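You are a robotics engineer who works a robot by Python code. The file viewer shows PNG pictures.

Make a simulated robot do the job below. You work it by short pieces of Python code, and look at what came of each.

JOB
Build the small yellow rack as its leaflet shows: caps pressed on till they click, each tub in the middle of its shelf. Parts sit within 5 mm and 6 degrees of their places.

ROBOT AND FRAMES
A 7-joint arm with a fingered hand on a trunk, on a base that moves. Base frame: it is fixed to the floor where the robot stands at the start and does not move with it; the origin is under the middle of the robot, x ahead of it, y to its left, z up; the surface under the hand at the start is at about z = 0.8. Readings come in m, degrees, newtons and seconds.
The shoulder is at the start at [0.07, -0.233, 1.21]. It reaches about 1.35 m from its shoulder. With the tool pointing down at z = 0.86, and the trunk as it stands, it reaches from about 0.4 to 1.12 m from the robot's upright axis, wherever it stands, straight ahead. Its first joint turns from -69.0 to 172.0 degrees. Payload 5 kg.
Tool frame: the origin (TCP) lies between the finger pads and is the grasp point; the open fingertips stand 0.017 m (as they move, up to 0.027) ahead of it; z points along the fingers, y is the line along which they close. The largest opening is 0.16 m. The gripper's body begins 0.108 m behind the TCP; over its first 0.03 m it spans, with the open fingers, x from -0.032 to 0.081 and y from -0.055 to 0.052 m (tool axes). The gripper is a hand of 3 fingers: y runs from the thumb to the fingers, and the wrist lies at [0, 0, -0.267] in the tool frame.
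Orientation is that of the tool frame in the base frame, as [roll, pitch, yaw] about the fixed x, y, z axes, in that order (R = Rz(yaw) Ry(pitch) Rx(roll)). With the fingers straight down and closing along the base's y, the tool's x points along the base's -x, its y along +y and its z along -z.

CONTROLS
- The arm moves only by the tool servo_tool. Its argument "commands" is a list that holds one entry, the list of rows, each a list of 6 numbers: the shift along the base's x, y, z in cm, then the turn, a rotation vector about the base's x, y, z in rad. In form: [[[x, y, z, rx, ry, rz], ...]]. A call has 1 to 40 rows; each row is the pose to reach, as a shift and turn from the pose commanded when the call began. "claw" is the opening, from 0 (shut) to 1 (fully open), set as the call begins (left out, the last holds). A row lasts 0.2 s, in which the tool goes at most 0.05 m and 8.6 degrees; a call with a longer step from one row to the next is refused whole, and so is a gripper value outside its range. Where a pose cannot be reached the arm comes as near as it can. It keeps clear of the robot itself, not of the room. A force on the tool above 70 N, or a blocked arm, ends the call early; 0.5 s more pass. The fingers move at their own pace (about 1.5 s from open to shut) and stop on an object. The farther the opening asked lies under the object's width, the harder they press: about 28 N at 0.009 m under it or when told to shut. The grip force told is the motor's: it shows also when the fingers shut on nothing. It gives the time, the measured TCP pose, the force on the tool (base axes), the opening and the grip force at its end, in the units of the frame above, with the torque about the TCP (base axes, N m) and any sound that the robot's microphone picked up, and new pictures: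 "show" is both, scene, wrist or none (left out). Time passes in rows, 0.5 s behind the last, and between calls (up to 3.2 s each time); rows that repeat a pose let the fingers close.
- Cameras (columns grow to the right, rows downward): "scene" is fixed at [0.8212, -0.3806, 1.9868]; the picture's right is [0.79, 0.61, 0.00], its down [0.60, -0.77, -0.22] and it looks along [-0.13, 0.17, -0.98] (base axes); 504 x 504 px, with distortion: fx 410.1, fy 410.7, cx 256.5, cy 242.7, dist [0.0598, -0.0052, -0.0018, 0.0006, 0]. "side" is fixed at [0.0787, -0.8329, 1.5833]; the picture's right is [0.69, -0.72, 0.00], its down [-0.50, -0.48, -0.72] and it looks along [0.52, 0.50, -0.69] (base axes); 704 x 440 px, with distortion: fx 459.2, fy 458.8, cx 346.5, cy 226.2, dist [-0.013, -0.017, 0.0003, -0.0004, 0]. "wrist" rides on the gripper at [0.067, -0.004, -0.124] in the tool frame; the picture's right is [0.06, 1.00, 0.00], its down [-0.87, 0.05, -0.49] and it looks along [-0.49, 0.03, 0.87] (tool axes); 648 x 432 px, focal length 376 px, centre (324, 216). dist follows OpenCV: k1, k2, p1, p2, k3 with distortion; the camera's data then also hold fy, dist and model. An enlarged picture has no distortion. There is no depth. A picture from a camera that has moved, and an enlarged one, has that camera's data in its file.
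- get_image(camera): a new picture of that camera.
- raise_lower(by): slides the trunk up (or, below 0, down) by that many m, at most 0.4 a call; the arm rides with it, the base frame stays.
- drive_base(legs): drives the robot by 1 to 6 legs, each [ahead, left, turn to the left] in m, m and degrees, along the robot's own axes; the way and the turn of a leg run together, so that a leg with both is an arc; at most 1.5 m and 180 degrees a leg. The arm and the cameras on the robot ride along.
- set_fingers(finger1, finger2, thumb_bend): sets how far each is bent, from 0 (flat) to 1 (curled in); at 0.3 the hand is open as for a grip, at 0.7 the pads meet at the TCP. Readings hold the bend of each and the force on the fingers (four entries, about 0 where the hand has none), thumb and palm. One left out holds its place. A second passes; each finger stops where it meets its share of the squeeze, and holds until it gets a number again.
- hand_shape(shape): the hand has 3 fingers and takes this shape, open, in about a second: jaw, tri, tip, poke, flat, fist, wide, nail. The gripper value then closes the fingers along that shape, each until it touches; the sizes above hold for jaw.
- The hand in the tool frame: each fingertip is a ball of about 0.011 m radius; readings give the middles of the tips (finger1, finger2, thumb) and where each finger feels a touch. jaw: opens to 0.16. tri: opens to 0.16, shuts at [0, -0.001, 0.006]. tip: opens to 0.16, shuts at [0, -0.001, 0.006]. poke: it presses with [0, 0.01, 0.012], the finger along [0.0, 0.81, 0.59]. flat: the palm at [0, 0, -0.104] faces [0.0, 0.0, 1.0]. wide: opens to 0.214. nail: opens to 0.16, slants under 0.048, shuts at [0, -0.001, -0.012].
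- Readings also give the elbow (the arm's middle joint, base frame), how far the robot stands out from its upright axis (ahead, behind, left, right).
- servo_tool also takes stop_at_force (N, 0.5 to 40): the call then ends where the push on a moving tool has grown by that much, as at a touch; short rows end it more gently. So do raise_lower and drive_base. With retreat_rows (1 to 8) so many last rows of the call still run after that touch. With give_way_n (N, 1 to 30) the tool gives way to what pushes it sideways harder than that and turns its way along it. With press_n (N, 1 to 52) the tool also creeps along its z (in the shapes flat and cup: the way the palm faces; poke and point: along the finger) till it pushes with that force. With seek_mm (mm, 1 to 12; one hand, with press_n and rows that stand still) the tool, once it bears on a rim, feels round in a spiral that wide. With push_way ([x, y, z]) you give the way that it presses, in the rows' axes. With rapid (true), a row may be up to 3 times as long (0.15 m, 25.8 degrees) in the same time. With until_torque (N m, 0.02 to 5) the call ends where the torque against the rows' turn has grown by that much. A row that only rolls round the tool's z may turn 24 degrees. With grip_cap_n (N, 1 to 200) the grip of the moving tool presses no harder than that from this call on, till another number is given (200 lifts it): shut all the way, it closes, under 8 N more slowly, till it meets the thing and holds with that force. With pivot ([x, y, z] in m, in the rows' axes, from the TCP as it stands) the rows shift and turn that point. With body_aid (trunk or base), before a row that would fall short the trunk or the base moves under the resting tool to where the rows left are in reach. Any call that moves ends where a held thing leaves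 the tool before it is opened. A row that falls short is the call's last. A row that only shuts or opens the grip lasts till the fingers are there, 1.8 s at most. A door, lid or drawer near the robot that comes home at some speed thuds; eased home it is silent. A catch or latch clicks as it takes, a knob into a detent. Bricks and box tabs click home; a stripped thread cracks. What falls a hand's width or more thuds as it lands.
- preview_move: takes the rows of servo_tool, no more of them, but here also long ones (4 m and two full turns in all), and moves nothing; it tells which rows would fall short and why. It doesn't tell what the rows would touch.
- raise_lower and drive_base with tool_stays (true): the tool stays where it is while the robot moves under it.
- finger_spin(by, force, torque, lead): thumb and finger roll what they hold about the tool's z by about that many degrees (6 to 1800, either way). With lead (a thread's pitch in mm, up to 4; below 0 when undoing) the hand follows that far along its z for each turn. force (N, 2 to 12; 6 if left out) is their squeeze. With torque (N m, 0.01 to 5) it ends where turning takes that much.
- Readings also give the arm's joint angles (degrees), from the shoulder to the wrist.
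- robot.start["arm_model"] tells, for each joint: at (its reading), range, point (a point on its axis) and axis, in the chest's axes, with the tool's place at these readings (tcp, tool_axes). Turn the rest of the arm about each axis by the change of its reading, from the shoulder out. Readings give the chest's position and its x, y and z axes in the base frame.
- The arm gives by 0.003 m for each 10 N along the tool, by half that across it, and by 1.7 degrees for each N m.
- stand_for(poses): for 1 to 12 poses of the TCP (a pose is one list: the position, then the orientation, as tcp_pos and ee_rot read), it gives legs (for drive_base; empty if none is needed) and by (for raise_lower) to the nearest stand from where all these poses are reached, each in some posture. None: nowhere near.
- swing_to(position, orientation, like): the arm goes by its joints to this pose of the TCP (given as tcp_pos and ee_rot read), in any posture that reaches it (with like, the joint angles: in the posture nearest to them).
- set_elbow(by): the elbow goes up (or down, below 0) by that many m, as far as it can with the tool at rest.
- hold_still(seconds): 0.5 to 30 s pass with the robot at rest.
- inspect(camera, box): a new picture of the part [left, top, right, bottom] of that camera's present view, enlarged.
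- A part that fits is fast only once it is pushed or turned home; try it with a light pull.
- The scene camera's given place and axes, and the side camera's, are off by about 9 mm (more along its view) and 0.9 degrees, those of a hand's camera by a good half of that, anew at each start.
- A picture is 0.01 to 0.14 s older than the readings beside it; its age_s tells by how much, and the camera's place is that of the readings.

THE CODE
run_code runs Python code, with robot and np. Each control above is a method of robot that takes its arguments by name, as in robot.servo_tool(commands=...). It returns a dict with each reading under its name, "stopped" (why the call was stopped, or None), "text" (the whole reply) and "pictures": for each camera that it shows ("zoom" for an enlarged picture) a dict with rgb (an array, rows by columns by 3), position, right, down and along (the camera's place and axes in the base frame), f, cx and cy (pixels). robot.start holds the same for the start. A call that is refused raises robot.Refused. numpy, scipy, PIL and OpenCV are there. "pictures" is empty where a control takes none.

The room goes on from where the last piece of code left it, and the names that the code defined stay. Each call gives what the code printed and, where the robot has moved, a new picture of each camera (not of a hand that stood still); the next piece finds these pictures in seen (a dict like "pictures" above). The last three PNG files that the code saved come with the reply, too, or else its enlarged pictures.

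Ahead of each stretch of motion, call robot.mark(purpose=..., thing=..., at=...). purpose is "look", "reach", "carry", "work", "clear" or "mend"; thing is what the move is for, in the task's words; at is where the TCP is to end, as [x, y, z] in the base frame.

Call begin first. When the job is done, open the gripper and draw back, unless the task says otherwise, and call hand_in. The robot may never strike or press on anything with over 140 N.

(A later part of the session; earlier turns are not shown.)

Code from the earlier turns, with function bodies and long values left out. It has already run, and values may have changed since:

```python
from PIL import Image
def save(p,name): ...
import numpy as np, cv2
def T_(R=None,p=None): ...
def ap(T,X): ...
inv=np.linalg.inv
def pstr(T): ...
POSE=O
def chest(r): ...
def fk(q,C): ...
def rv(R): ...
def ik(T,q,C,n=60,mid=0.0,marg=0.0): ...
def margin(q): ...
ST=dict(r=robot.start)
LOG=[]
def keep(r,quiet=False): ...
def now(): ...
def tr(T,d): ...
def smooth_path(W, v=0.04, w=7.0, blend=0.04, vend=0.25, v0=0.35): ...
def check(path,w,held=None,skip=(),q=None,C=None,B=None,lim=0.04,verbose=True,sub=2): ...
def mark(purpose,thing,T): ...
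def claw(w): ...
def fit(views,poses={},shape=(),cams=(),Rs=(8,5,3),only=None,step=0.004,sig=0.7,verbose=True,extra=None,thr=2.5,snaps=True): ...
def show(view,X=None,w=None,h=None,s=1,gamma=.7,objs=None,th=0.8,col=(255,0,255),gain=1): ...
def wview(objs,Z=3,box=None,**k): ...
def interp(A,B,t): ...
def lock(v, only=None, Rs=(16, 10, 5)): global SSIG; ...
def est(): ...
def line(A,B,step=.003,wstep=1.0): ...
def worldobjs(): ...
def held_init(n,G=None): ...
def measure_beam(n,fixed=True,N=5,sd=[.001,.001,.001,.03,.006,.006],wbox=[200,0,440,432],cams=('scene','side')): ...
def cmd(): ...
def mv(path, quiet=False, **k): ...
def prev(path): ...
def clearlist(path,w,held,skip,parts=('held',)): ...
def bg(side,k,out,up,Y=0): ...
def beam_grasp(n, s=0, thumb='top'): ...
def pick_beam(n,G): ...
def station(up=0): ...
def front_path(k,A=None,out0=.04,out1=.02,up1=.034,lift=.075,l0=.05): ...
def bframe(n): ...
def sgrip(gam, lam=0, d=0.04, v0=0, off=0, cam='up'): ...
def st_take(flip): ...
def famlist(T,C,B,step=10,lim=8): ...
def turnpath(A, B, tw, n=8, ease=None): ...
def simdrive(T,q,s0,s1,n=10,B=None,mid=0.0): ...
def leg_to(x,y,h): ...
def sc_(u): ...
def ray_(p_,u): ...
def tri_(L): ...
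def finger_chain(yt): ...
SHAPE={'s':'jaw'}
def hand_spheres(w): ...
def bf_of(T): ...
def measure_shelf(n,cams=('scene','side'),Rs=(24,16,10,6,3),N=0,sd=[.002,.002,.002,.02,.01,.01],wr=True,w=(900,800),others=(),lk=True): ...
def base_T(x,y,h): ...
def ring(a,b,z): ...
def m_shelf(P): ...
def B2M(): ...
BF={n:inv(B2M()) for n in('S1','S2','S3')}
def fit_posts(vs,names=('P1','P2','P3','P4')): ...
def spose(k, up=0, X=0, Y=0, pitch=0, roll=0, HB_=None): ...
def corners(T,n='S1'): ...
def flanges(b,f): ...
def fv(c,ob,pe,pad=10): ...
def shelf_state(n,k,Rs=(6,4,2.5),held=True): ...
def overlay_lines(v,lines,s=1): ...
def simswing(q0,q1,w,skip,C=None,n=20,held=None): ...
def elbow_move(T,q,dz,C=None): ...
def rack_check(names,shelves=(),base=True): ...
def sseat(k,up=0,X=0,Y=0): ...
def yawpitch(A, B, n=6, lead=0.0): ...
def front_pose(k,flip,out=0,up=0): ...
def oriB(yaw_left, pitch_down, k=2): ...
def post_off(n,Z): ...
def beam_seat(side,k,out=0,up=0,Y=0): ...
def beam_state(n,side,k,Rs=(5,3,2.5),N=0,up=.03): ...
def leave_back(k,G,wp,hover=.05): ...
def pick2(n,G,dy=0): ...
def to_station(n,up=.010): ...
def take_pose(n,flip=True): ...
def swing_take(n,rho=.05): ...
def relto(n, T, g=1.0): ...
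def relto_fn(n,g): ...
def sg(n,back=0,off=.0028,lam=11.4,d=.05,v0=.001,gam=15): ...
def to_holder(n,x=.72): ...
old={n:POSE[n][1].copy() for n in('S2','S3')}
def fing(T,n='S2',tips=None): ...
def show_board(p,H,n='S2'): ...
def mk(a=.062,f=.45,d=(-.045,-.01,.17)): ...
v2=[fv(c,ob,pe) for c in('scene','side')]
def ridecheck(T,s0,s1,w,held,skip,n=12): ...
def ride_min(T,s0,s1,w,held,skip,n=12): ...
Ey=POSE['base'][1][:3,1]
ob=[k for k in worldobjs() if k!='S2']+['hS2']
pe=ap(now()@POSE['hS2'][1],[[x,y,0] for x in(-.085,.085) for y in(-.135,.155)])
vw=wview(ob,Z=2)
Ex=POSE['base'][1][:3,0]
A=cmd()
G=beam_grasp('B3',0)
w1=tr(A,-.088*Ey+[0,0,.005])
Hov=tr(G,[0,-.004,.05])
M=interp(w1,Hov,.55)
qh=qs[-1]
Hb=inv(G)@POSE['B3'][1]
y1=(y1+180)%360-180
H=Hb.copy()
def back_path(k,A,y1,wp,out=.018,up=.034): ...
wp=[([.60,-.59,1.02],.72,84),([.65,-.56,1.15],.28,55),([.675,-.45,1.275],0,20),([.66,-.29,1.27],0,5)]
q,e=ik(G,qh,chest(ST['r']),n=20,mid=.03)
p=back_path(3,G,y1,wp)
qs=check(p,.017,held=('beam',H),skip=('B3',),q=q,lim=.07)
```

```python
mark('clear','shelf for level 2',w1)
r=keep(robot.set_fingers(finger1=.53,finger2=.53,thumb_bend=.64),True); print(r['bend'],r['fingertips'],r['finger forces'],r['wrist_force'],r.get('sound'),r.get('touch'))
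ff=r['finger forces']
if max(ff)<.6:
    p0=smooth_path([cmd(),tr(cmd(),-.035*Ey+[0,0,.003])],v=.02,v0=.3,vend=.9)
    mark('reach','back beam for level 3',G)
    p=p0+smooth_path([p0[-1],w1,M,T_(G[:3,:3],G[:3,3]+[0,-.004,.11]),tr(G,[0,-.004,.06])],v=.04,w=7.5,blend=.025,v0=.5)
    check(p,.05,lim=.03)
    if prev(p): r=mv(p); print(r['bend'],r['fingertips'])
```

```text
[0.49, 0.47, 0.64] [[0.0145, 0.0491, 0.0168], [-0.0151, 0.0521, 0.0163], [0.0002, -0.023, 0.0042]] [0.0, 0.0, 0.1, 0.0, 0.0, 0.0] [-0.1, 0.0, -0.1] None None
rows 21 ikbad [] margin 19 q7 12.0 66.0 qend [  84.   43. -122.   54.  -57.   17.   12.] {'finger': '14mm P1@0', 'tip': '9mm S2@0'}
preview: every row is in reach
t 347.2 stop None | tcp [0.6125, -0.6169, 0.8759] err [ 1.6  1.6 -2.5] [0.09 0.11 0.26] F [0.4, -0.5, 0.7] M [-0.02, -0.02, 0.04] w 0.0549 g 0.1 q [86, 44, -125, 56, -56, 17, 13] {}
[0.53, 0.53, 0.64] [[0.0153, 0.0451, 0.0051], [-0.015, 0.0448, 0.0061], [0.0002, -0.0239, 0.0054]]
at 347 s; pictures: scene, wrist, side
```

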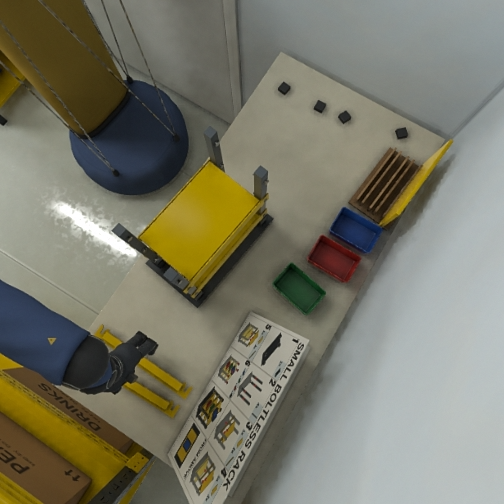

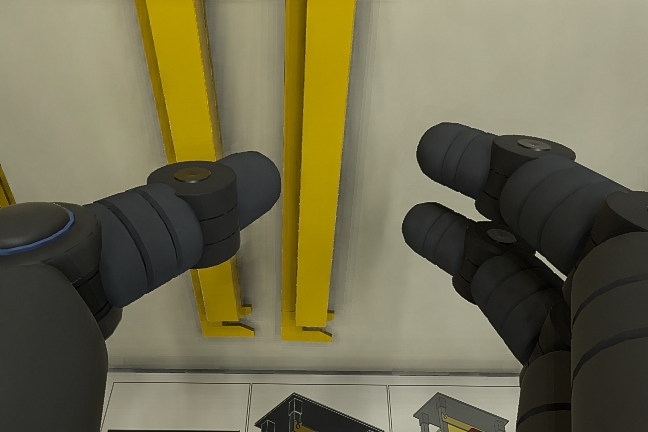

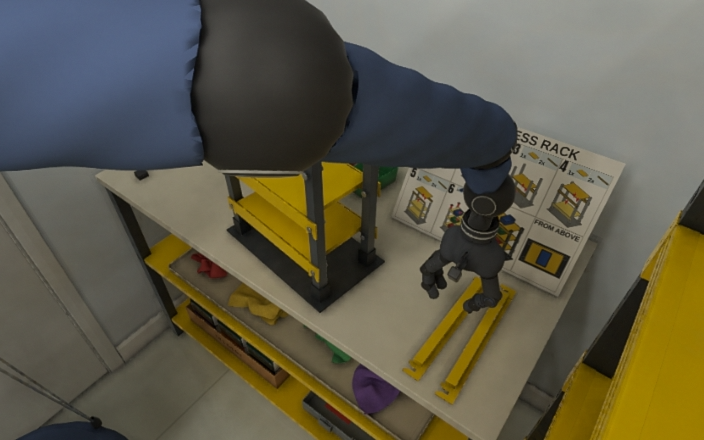

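```python
vs=shelf_state('S2',2,Rs=(3,2.5),held=False); import shutil; shutil.copy('l1.png','l2.png')
print('S2',pstr(inv(sseat(2))@bframe('S2')))
ob=worldobjs(); pe=np.vstack([ap(POSE[n][1],[[x,0,z] for x in(-.16,.16) for z in(0,-.04)]) for n in('B3','B4')])
vw=wview(ob,Z=3); lock(vw,['B3','B4']); v2=[fv(c,ob,pe) for c in('scene','side')]
old={n:POSE[n][1].copy() for n in('B3','B4')}
fit(v2+[vw],{'B3':'plane','B4':'plane'},only=['B3','B4'],Rs=(5,3,2.5))
for n in old: print(n,pstr(POSE[n][1]),pstr(inv(old[n])@POSE[n][1]))
print('est-cmd',((est()[:3,3]-cmd()[:3,3])*1000).round(1),'est-now',((est()[:3,3]-now()[:3,3])*1000).round(1))
save(show(vw,w=1300),'l1.png')
```

```text
Traceback (most recent call last):
  File "code208", line 1, in <module>
    vs=shelf_state('S2',2,Rs=(3,2.5),held=False); import shutil; shutil.copy('l1.png','l2.png')
  File "code134", line 19, in shelf_state
    fit(vs,{nm:'full'},only=[nm],Rs=Rs)
    ~~~^^^^^^^^^^^^^^^^^^^^^^^^^^^^^^^^
TypeError: 'numpy.ndarray' object is not callable
at 347 s; pictures: 1596_zoom.png, 1597_zoom.png, 1598_zoom.png
```

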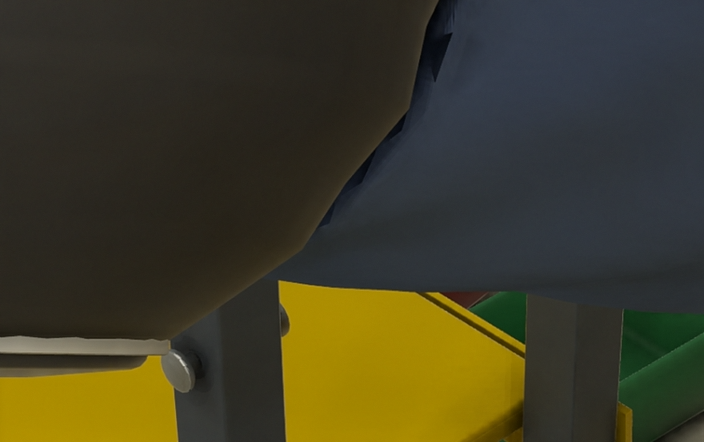

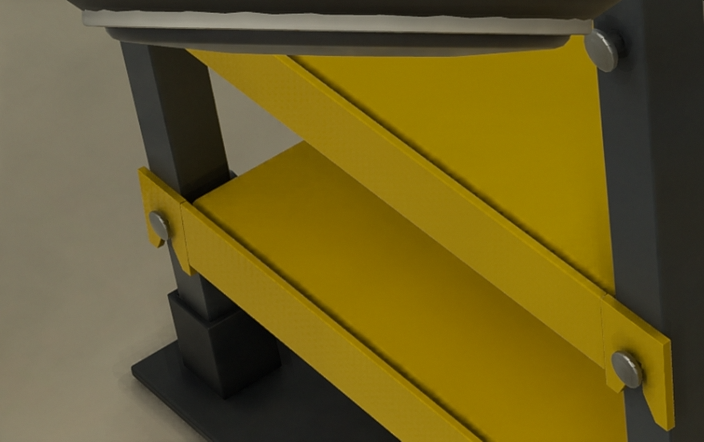

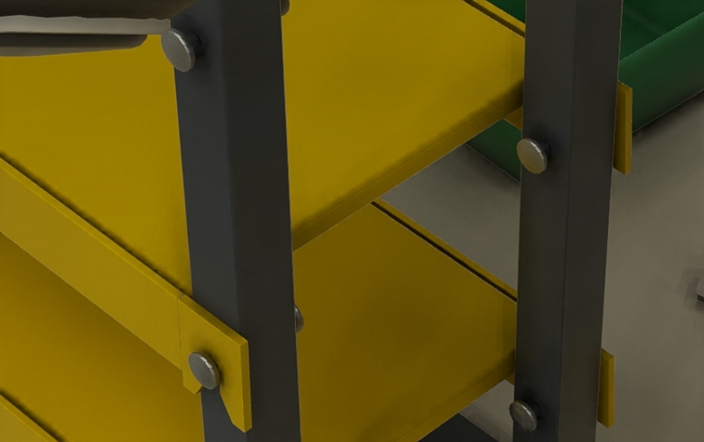

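```python
src=open('/workdir/runs/start0/vis.py').read()
import ast
for fn in('vis.py','vis2.py','vis3.py','kin.py','col.py','mot.py'):
    s=open('/workdir/runs/start0/'+fn).read(); t=ast.parse(s)
    names=[n.name for n in t.body if isinstance(n,(ast.FunctionDef,ast.ClassDef))]
    bad=[n for n in names if not callable(globals().get(n))]; print(fn,names,'BAD',bad)
    for n in t.body:
        if isinstance(n,(ast.FunctionDef,ast.ClassDef)) and n.name in bad: print(ast.get_source_segment(s,n))
```

```text
vis.py ['T_', 'Rx', 'Ry', 'Rz', 'ap', 'M', 'm_beam', 'm_post', 'm_base', 'm_shelf', 'm_cap', 'rrect', 'm_tub', 'Rc', 'proj', 'occl', 'samples', 'measure'] BAD ['M']
class M:
    # mesh: V, edges (i,j), triangles
    def __init__(s): s.V=[]; s.E=[]; s.F=[]
    def loft(s,A,B,side=True,a=True,b=True,cap=True,skip=()):
        n=len(A); o=len(s.V); s.V+=[tuple(v) for v in A]+[tuple(v) for v in B]
        for i in range(n):
            j=(i+1)%n
            if a and i not in skip: s.E.append((o+i,o+j))
            if b and i not in skip: s.E.append((o+n+i,o+n+j))
            if side: s.E.append((o+i,o+n+i))
            s.F+=[(o+i,o+j,o+n+j),(o+i,o+n+j,o+n+i)]
        if cap:
            for i in range(1,n-1): s.F+=[(o,o+i,o+i+1),(o+n,o+n+i,o+n+i+1)]
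    def box(s,x0,x1,y0,y1,z0,z1,**k):
        P=[(x0,y0),(x1,y0),(x1,y1),(x0,y1)]
        s.loft([(x,y,z0) for x,y in P],[(x,y,z1) for x,y in P],**k)
    def done(s): s.V=np.array(s.V,float); s.E=np.array(s.E); s.F=np.array(s.F); return s
vis2.py ['adj', 'cal', 'wpose', 'collect', 'fit', 'show', 'pstr'] BAD []
vis3.py ['pert', 'avgT', 'snap', 'vtool', 'vcam', 'wpose', 'fit', 'sdof', 'show', 'wview', 'fview'] BAD []
kin.py ['orth', 'chest', 'tool', 'fk', 'rv', 'ik', 'sols', 'frame'] BAD []
col.py ['obox', 'bdist', 'objboxes', 'world', 'finger_chain', 'hand_spheres', 'arm_spheres', 'clear', 'armclear', 'margin', 'family', 'anysol', 'bestq'] BAD []
mot.py ['keep', 'now', 'tr', 'rotabout', 'smooth_path', 'rows_of', 'held_spheres', 'check', 'prev', 'run', 'go', 'mark', 'claw'] BAD []
at 347 s; pictures: none, as the robot has not moved
```

```python
t=ast.parse(src); exec([ast.get_source_segment(src,n) for n in t.body if isinstance(n,ast.ClassDef)][0],globals())
vs=shelf_state('S2',2,Rs=(3,2.5),held=False); Image.open('l1.png').save('l2.png')
print('S2',pstr(inv(sseat(2))@bframe('S2')))
ob=worldobjs(); pe=np.vstack([ap(POSE[n][1],[[x,0,z] for x in(-.16,.16) for z in(0,-.04)]) for n in('B3','B4')])
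vw=wview(ob,Z=3); lock(vw,['B3','B4']); v2=[fv(c,ob,pe) for c in('scene','side')]
old={n:POSE[n][1].copy() for n in('B3','B4')}
fit(v2+[vw],{'B3':'plane','B4':'plane'},only=['B3','B4'],Rs=(5,3,2.5))
for n in old: print(n,pstr(POSE[n][1]),pstr(inv(old[n])@POSE[n][1]))
print('est-cmd',((est()[:3,3]-cmd()[:3,3])*1000).round(1),'est-now',((est()[:3,3]-now()[:3,3])*1000).round(1))
save(show(vw,w=1300),'l1.png')
```

```text
fit  sc:120/0.38 si:43/1.89
[[ -79.9 -127.     0.7]
 [ -80.   126.6    1.1]
 [  80.2 -127.    -0.1]
 [  80.1  126.6    0.3]]
S2 [-0.0005 -0.0002 -0.0002] [ 0.02  0.27 -0.1 ]
fit  wr:150/0.34
snap [-0.1562  0.0414  0.1313] [-0.1925  0.0246 -0.007 ]
fit  sc:167/0.27 si:223/0.20 wr:162/0.29
B3 [ 0.6127 -0.6347  0.8004] [90.    0.    5.13] [-0.0001  0.     -0.    ] [ 0.   -0.01  0.  ]
B4 [ 0.6181 -0.6973  0.8004] [90.    0.    8.22] [-0.  0. -0.] [ 0. -0.  0.]
est-cmd [ 1.7  0.9 -2.4] est-now [ 0.1 -0.7  0.1]
at 347 s; pictures: l2.png, l1.png
```

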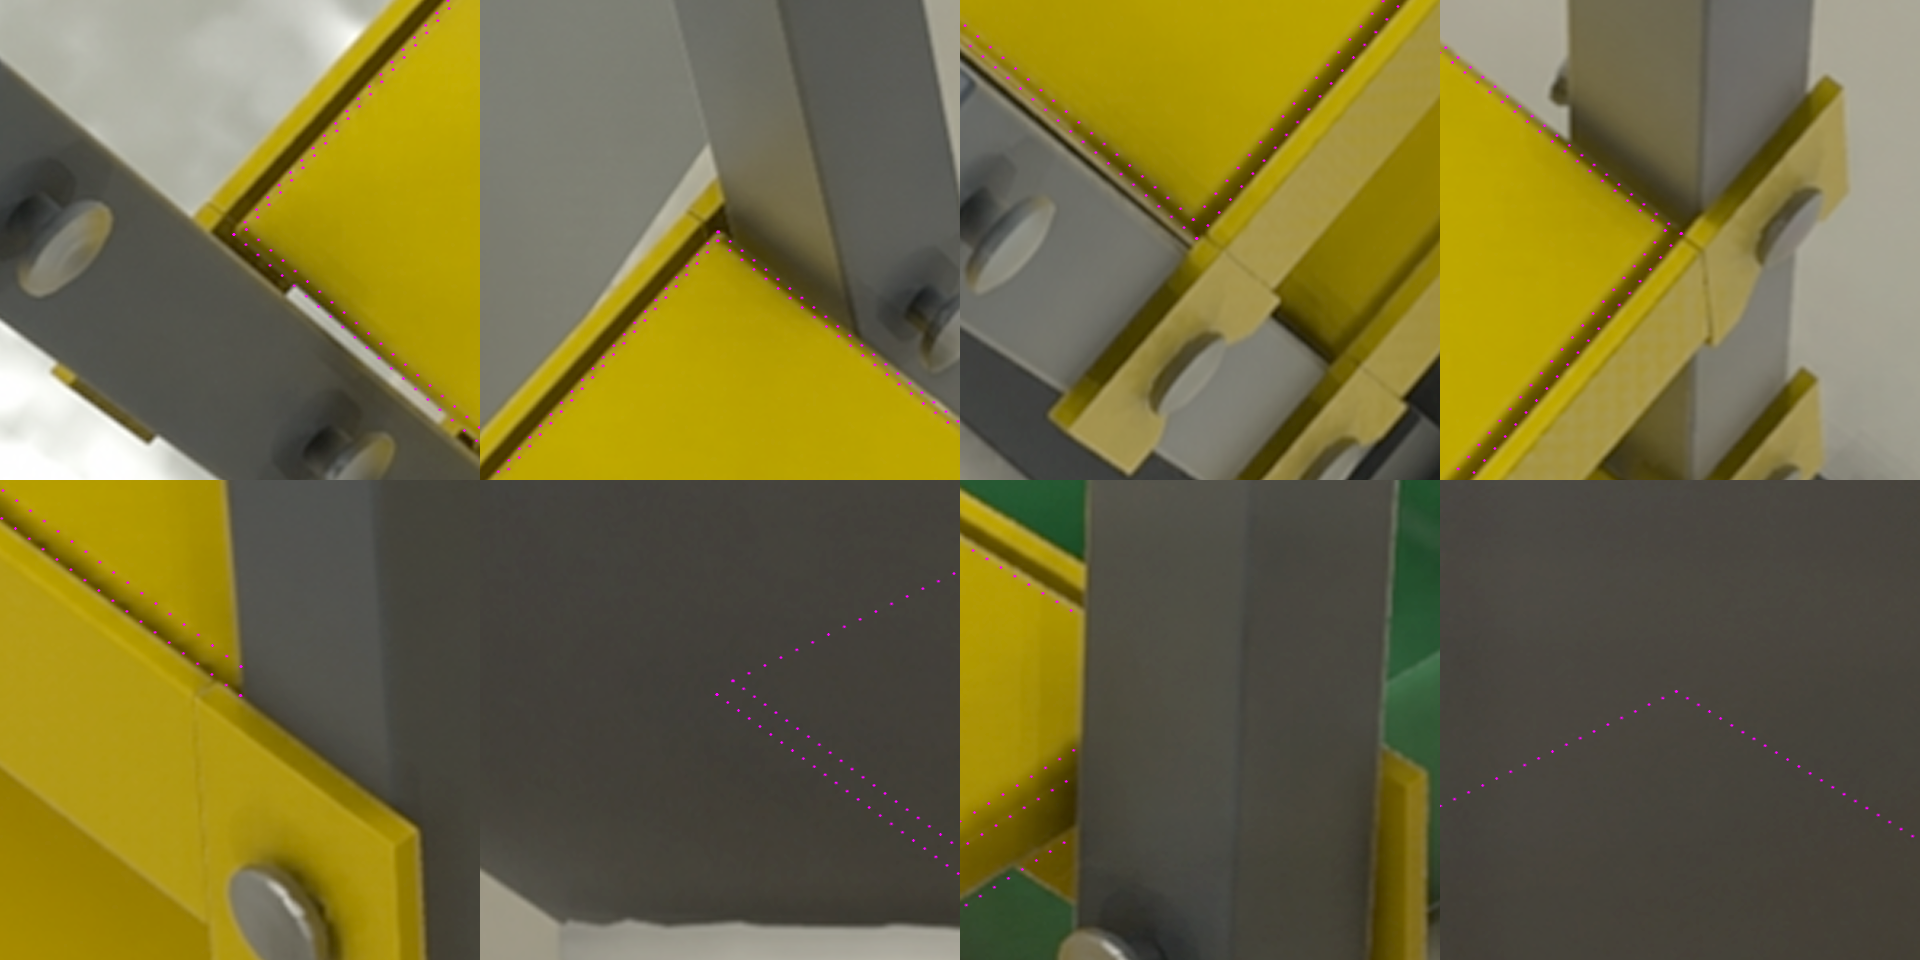

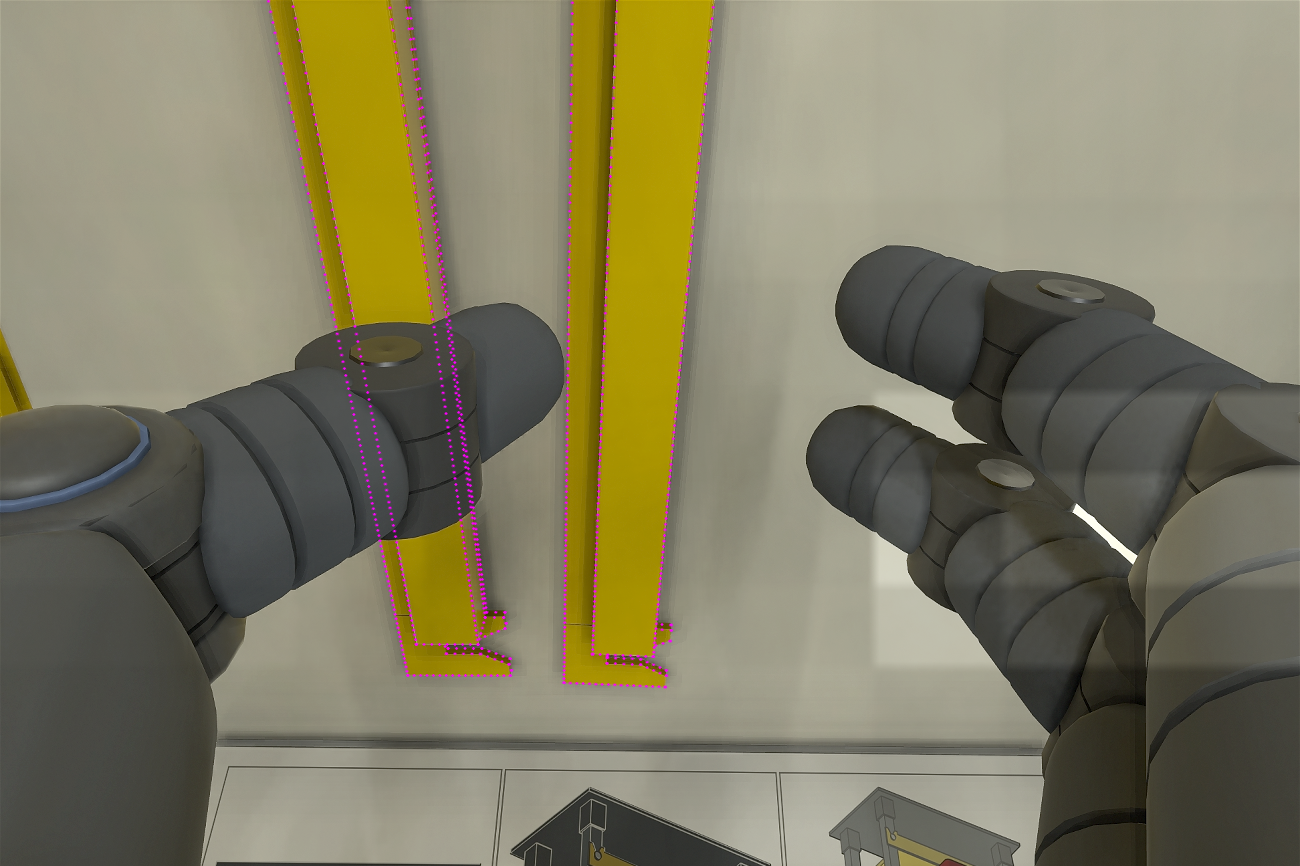

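```python
POSE['S2'][1]=sseat(2)@inv(BF['S2'])
r=keep(robot.hand_shape(shape='jaw'),True); SHAPE['s']='jaw'
G=beam_grasp('B3',0)
r=mv(line(cmd(),tr(G,[0,-.001,.044]),.004),claw=claw(.027))
ok=pick2('B3',G); print(ok)
```

```text
t 349.6 stop None | tcp [0.6098, -0.6166, 0.861] err [-1.  -1.1 -1.4] [0.1  0.01 0.27] F [0.3, 0.0, 0.7] M [-0.03, 0.01, 0.01] w 0.0769 g 0.1 q [85, 43, -124, 55, -55, 17, 13] {}
t 352.4 stop None | tcp [0.6099, -0.6133, 0.8186] err [-0.9  1.2  2.8] [-0.1  -0.01  0.17] F [-1.9, -0.3, 8.0] M [-0.2, 0.03, -0.04] w 0.0279 g 0.1 q [80, 41, -124, 50, -53, 18, 13] {'touch': [[0.0154, 0.0214, 0.0177], [-0.0154, 0.0218, 0.0188], [-0.0007, -0.0285, 0.0176]]}
[ 0.0008  0.0013 -0.0002] [ 0.1   0.   -0.17] [0.3, 0.8, 0.1, 0.0, 7.3, 0.0] [[0.0154, 0.0214, 0.0177], [-0.0154, 0.0218, 0.0188], [-0.0007, -0.0285, 0.0176]]
t 353.7 stop None | tcp [0.6094, -0.6134, 0.8184] err [-1.4  1.1  2.6] [-0.19 -0.12  0.17] F [-0.1, -2.5, 6.8] M [-0.15, 0.01, 0.0] w 0.0172 g 27.4 q [80, 41, -124, 50, -53, 18, 13] {'mean force': [-0.96, -1.84, 8.49], 'touch': [[0.0149, 0.0101, 0.0063], [-0.0143, 0.0102, 0.007], [-0.0004, -0.0126, 0.0063]]}
[12.6, 13.1, 0.0, 0.0, 33.4, 0.1]
True
at 354 s; pictures: scene, wrist, side
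```

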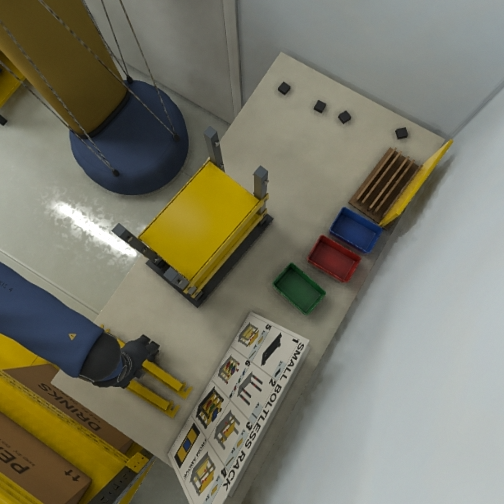

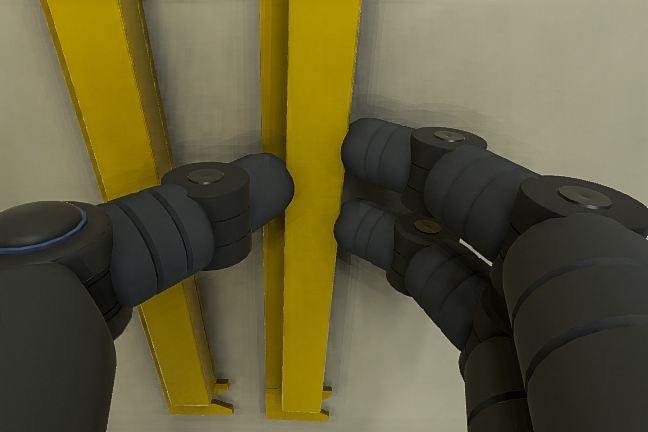

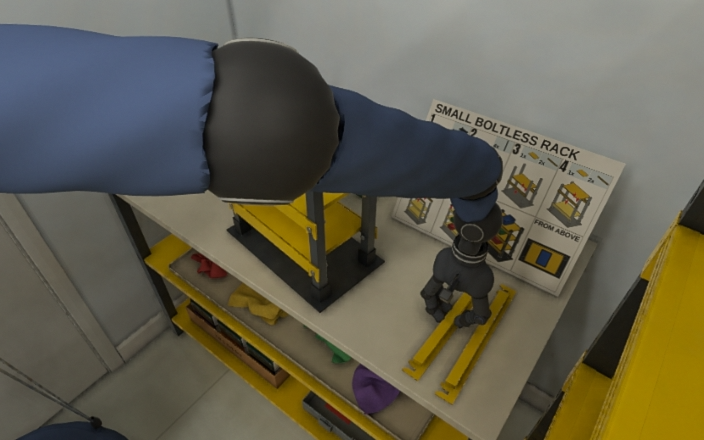

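```python
held_init('B3'); vs=measure_beam('B3'); H=POSE['hB3'][1].copy(); print(pstr(H))
Hc=H.copy(); H=interp(H,POSE['hB6'][1],.0)
for wp in ([([.60,-.59,1.02],.72,84),([.65,-.56,1.15],.28,55),([.675,-.45,1.275],0,20),([.66,-.29,1.27],0,5)],
           [([.61,-.59,1.02],.72,84),([.67,-.55,1.15],.28,58),([.70,-.43,1.255],0,32),([.675,-.29,1.26],0,10)],
           [([.61,-.59,1.02],.72,84),([.68,-.55,1.13],.28,55),([.72,-.44,1.25],0,22),([.69,-.29,1.26],0,6)]):
    p=back_path(3,cmd(),y1,wp); qs=check(p,.017,held=('beam',H),skip=('B3',),lim=.06)
```

```text
fit  wr:56/1.16 sc:75/0.37 si:74/0.15
hB3 scores [116, 116, 116, 116, 93] [-0.0001 -0.0209  0.0176] [ -90.14   -0.16 -179.77] [0.22 0.08 0.31 0.56 0.09 0.06]
fit  wr:63/0.43 sc:72/0.23 si:75/0.18
ledge face centre in tool [-0.1 -0.4  3. ] axes [[-1.0, -0.005, 0.002], [-0.002, -0.003, -1.0], [0.005, -1.0, 0.003]]
true-tcp [ 1.4 -0.7 -0.2]
[ 0.     -0.0202  0.0178] [ -89.85   -0.1  -179.73]
rows 30 ikbad [] margin 15 q7 -138.0 11.0 qend [  63.   49. -106.  111.   68.  -48. -138.] {'finger': '26mm B4l@0', 'tip': '13mm table@0', 'cam': '30mm P1@29', 'held': '9mm P3@29', 'fore': '36mm sidecam@17', 'elbow': '20mm sidecam@17'}
rows 28 ikbad [] margin 13 q7 -137.0 11.0 qend [  66.   48. -111.  111.   71.  -49. -137.] {'finger': '26mm B4l@0', 'tip': '13mm table@0', 'cam': '30mm P1@27', 'held': '9mm P3@27', 'fore': '47mm sidecam@18', 'elbow': '31mm sidecam@18'}
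rows 29 ikbad [] margin 14 q7 -137.0 11.0 qend [  64.   48. -108.  111.   69.  -49. -137.] {'finger': '26mm B4l@0', 'tip': '14mm table@0', 'cam': '30mm P1@28', 'held': '9mm P3@28', 'fore': '53mm sidecam@18', 'wrist': '74mm P1@24', 'elbow': '37mm sidecam@18'}
at 354 s; pictures: l1.png
```

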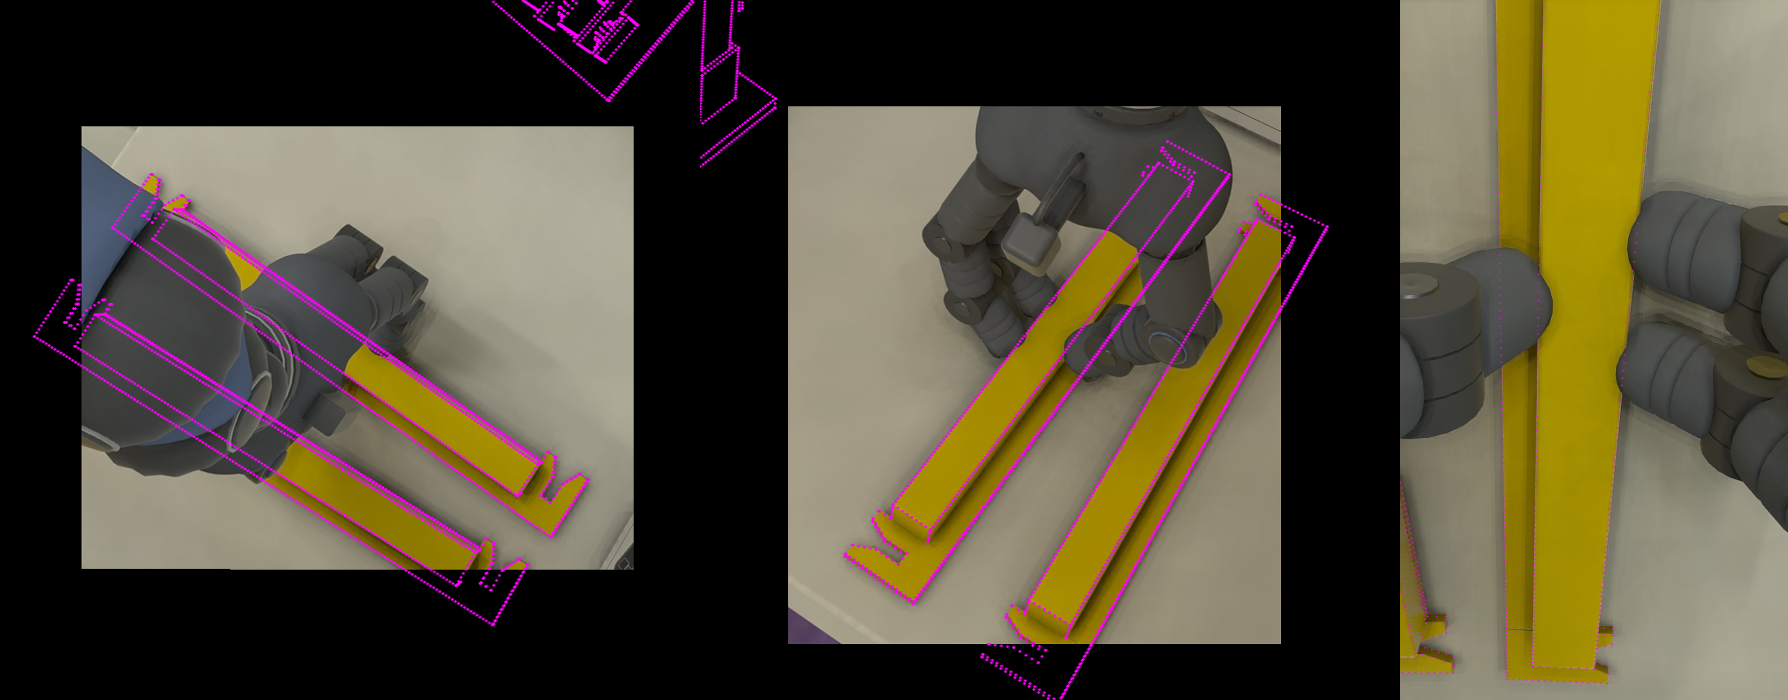

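```python
H=interp(Hc,POSE['hB6'][1],.7); POSE['hB3'][1]=H.copy()
p=back_path(3,cmd(),y1,wp); qs=check(p,.017,held=('beam',H),skip=('B3',),lim=.06)
mark('carry','back beam for level 3',bg('back',3,0,0))
if prev(p):
    r=mv(p); print(r['finger forces'],r['elbow'])
    if not r['stopped']: vs=beam_state('B3','back',3,N=4)
```

```text
rows 29 ikbad [] margin 14 q7 -137.0 11.0 qend [  65.   48. -109.  111.   70.  -50. -137.] {'finger': '26mm B4l@0', 'tip': '14mm table@0', 'cam': '31mm P1@28', 'held': '9mm P3@28', 'fore': '53mm sidecam@18', 'wrist': '75mm P1@24', 'elbow': '37mm sidecam@18'}
preview: every row is in reach
t 360.1 stop None | tcp [0.6247, -0.2476, 1.1689] err [-0.6 -1.4  1.2] [ 0.16  0.17 -0.18] F [0.5, 0.3, -1.4] M [0.03, 0.0, 0.0] w 0.0169 g 27.4 q [78, 44, -129, 111, 80, -55, -133] {'touch': [[0.0153, 0.0102, 0.0065], [-0.015, 0.0093, 0.0056], [0.0, -0.0113, 0.0048]]}
[13.0, 13.0, 0.0, 0.0, 26.1, 0.0] [0.2129, -0.6028, 1.3992]
fit  wr:41/0.05
snap [1.5424 0.0706 3.1156] [-0.1899  0.3547 -0.1685]
fit  sc:143/0.35 si:115/0.34 wr:17/1.85
hB3 scores [208, 208, 176, 175] [-0.0002 -0.0177  0.0171] [ -90.94    0.06 -179.6 ] [0.11 0.1  0.06 0.24 0.03 0.06]
fit  sc:143/0.38 si:115/0.36 wr:65/0.60
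in hand [-0.0007 -0.0204  0.0183] [ -90.53   -0.09 -179.8 ] est-cmd [ 0.4 -1.6  0.8]
rel seat [-0.0008 -0.018   0.0362] [-0.12 -0.23 -0.27]
at 360 s; pictures: scene, wrist, side, l1.png
```

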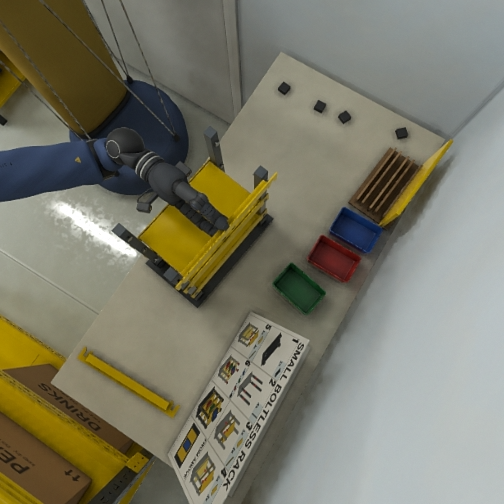

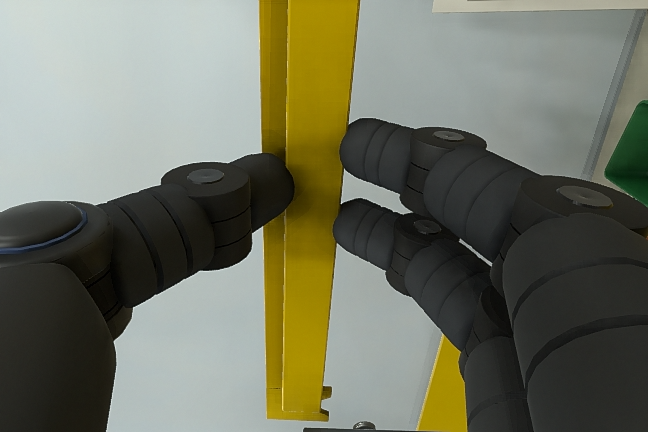

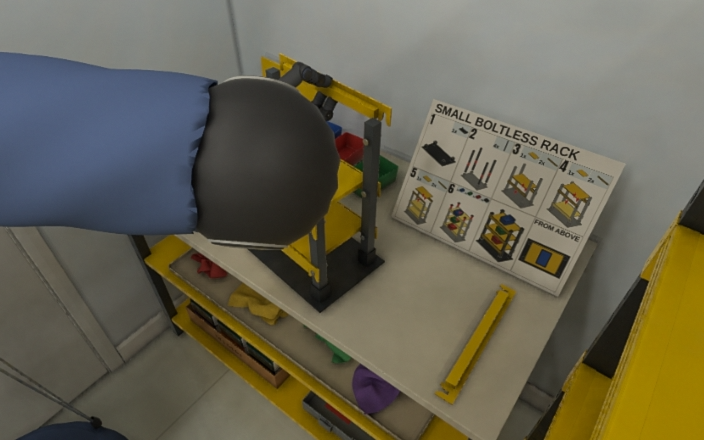

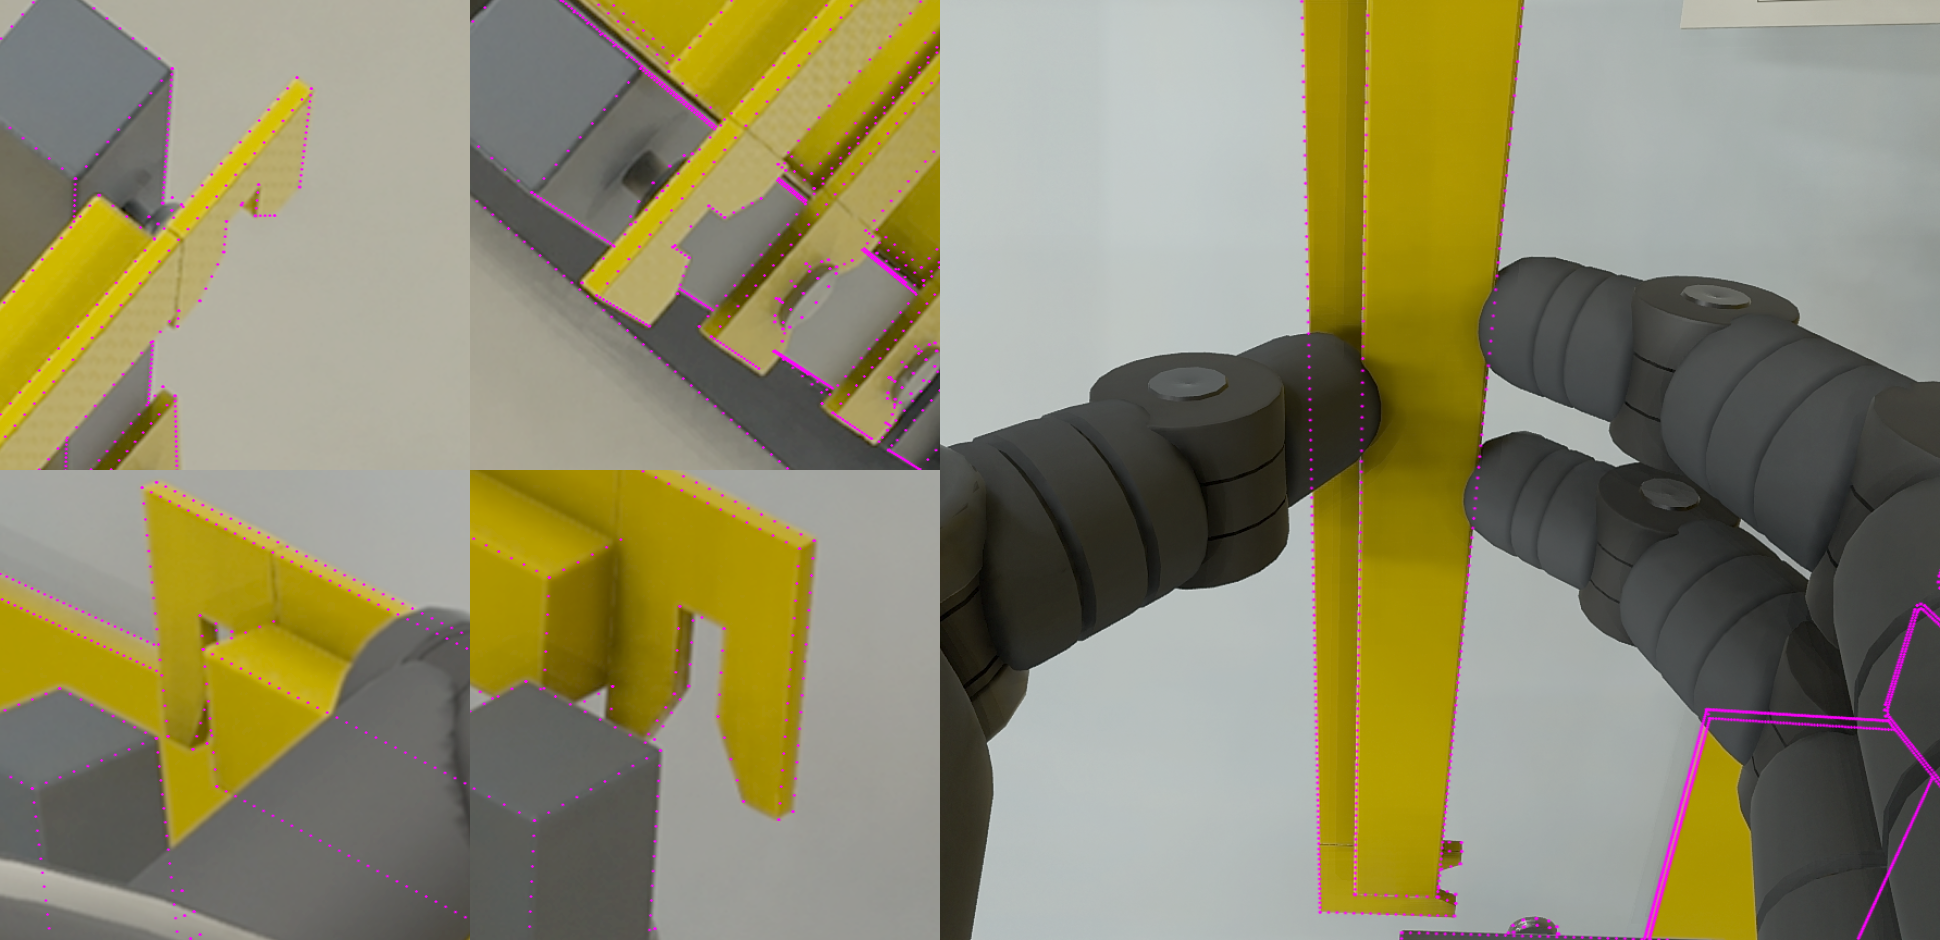

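```python
f=relto_fn('B3',.6)
T1=f(beam_seat('back',3,.0002,.031)); p=smooth_path([cmd(),T1],v=.004,w=1,v0=.5,vend=.4); print(len(p))
r=mv(p+[p[-1]],stop_at_force=4); vs=beam_state('B3','back',3)
```

```text
6
t 361.9 stop None | tcp [0.6068, -0.2457, 1.1626] err [-0.8  0.1 -0.2] [-0.25 -0.11  0.1 ] F [-0.1, -0.3, -0.1] M [0.01, 0.02, -0.05] w 0.0169 g 28.5 q [69, 48, -116, 113, 76, -50, -139] {'touch': [[0.0145, 0.0103, 0.0067], [-0.0156, 0.0099, 0.0054], [0.0, -0.0109, 0.0057]]}
fit  wr:45/0.08
snap [0.7376 0.7043 0.3901] [-0.0228  0.0319 -0.2224]
fit  sc:146/0.32 si:101/0.43 wr:57/0.53
in hand [-0.0008 -0.0204  0.0185] [ -90.55   -0.15 -179.76] est-cmd [ 0.2 -0.9 -0.5]
rel seat [ 0.0002 -0.0003  0.0301] [-0.23  0.18  0.03]
at 362 s; pictures: scene, wrist, side, l1.png
```

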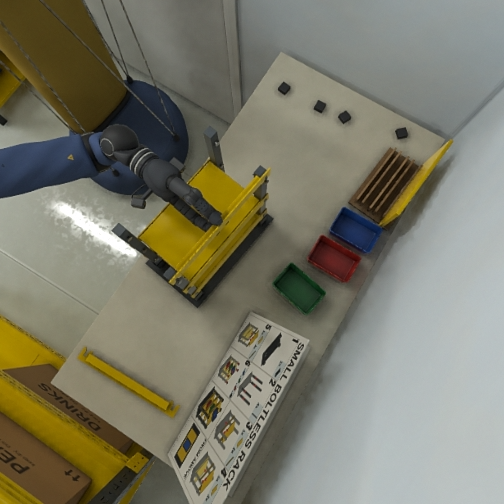

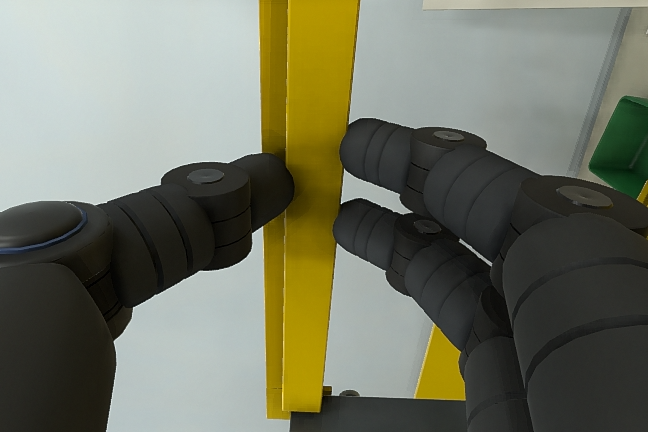

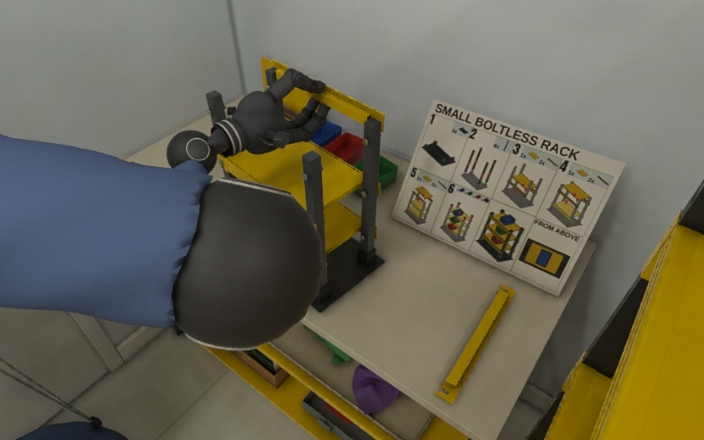

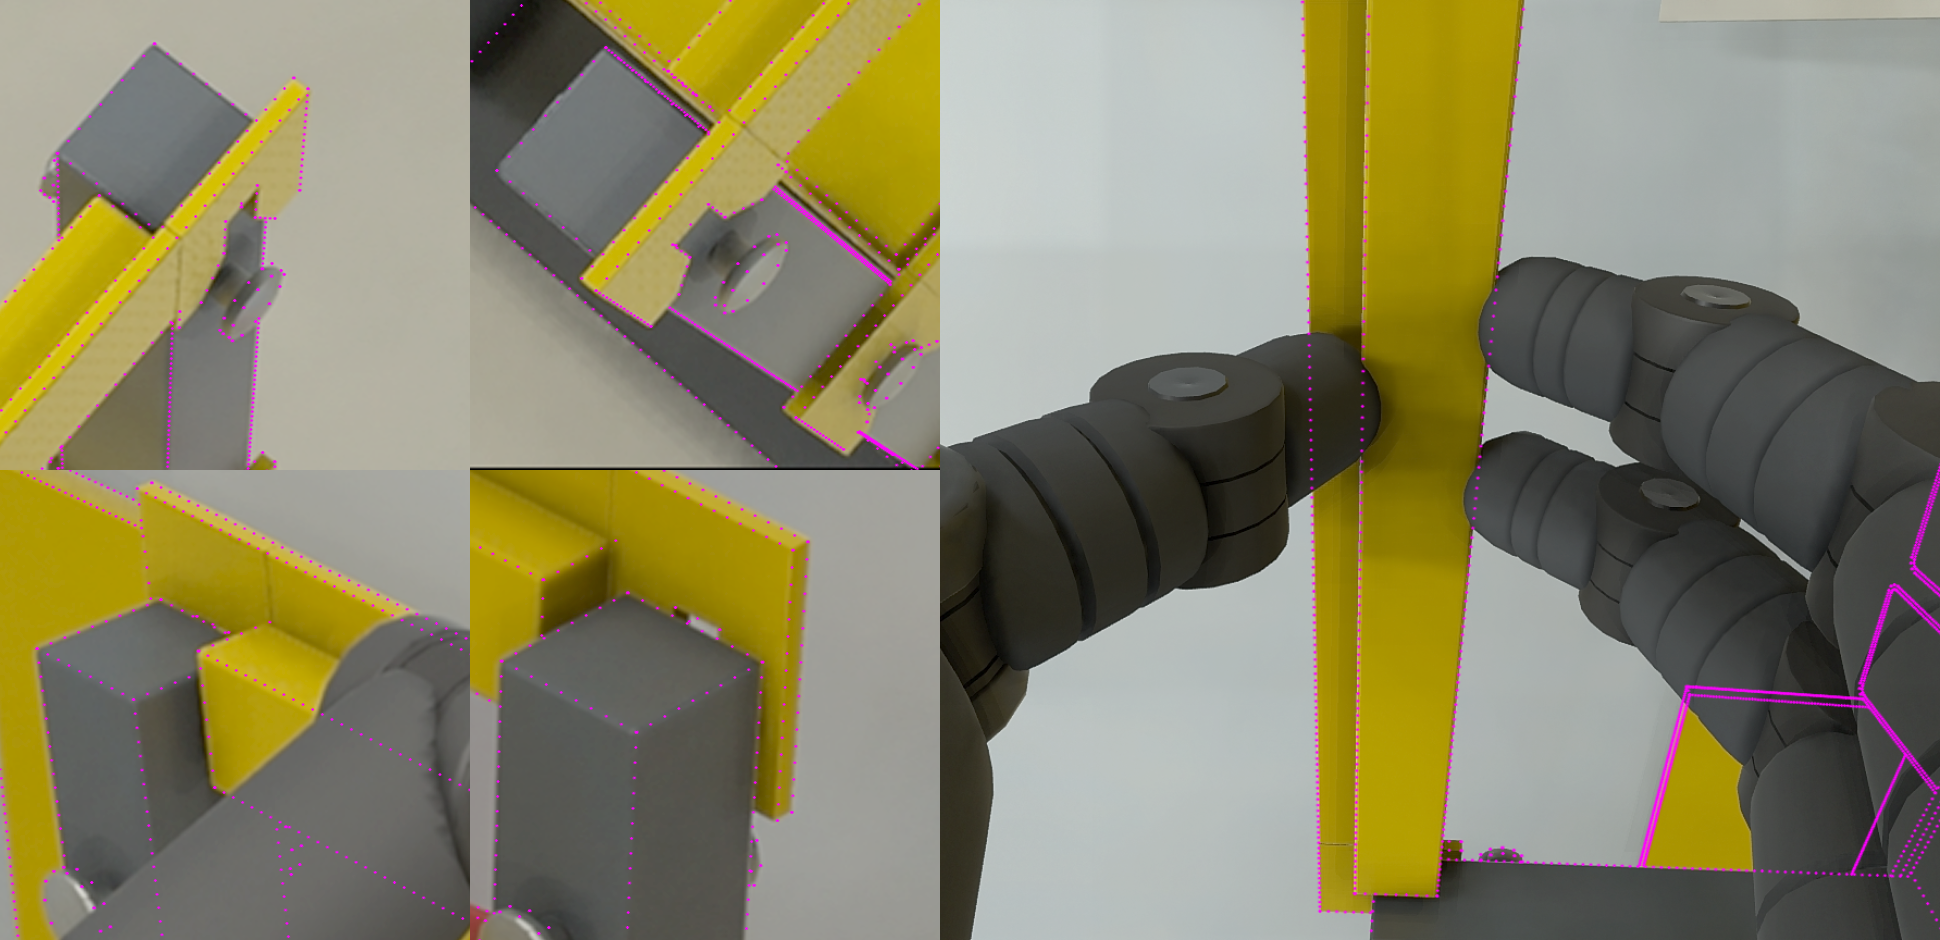

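```python
A=cmd(); T2=tr(A,[0,0,-.0318]-.0003*Ex)
p=smooth_path([A,T2],v=.004,w=1,v0=.6,vend=.4); print(len(p))
r=mv(p,stop_at_force=5); vs=beam_state('B3','back',3)
```

```text
9
t 364.5 stop stopped in row 9: the force on the tool changed by as much as was asked; the commanded pose now lies on the row's line, as far along as the tool got | tcp [0.608, -0.2463, 1.1325] err [ 0.7 -0.5 -0. ] [ 0.05 -0.21 -0.  ] F [-0.4, 0.5, -0.7] M [0.0, -0.01, 0.0] w 0.0169 g 27.9 q [61, 48, -108, 110, 73, -46, -140] {'touch': [[0.0155, 0.0096, 0.0062], [-0.0143, 0.0082, 0.0059], [0.0008, -0.011, 0.0059]]}
fit  wr:62/0.25
snap [0.355  2.2644 0.8312] [-0.0011  0.2432 -0.5133]
fit  sc:121/0.32 si:80/0.51 wr:49/0.43
in hand [-0.0025 -0.0206  0.0192] [ -90.41   -0.05 -179.64] est-cmd [ 0.9 -0.6 -0.4]
rel seat [ 0.0023 -0.0013  0.0002] [-0.16 -0.07  0.16]
at 364 s; pictures: scene, wrist, side, l1.png
```

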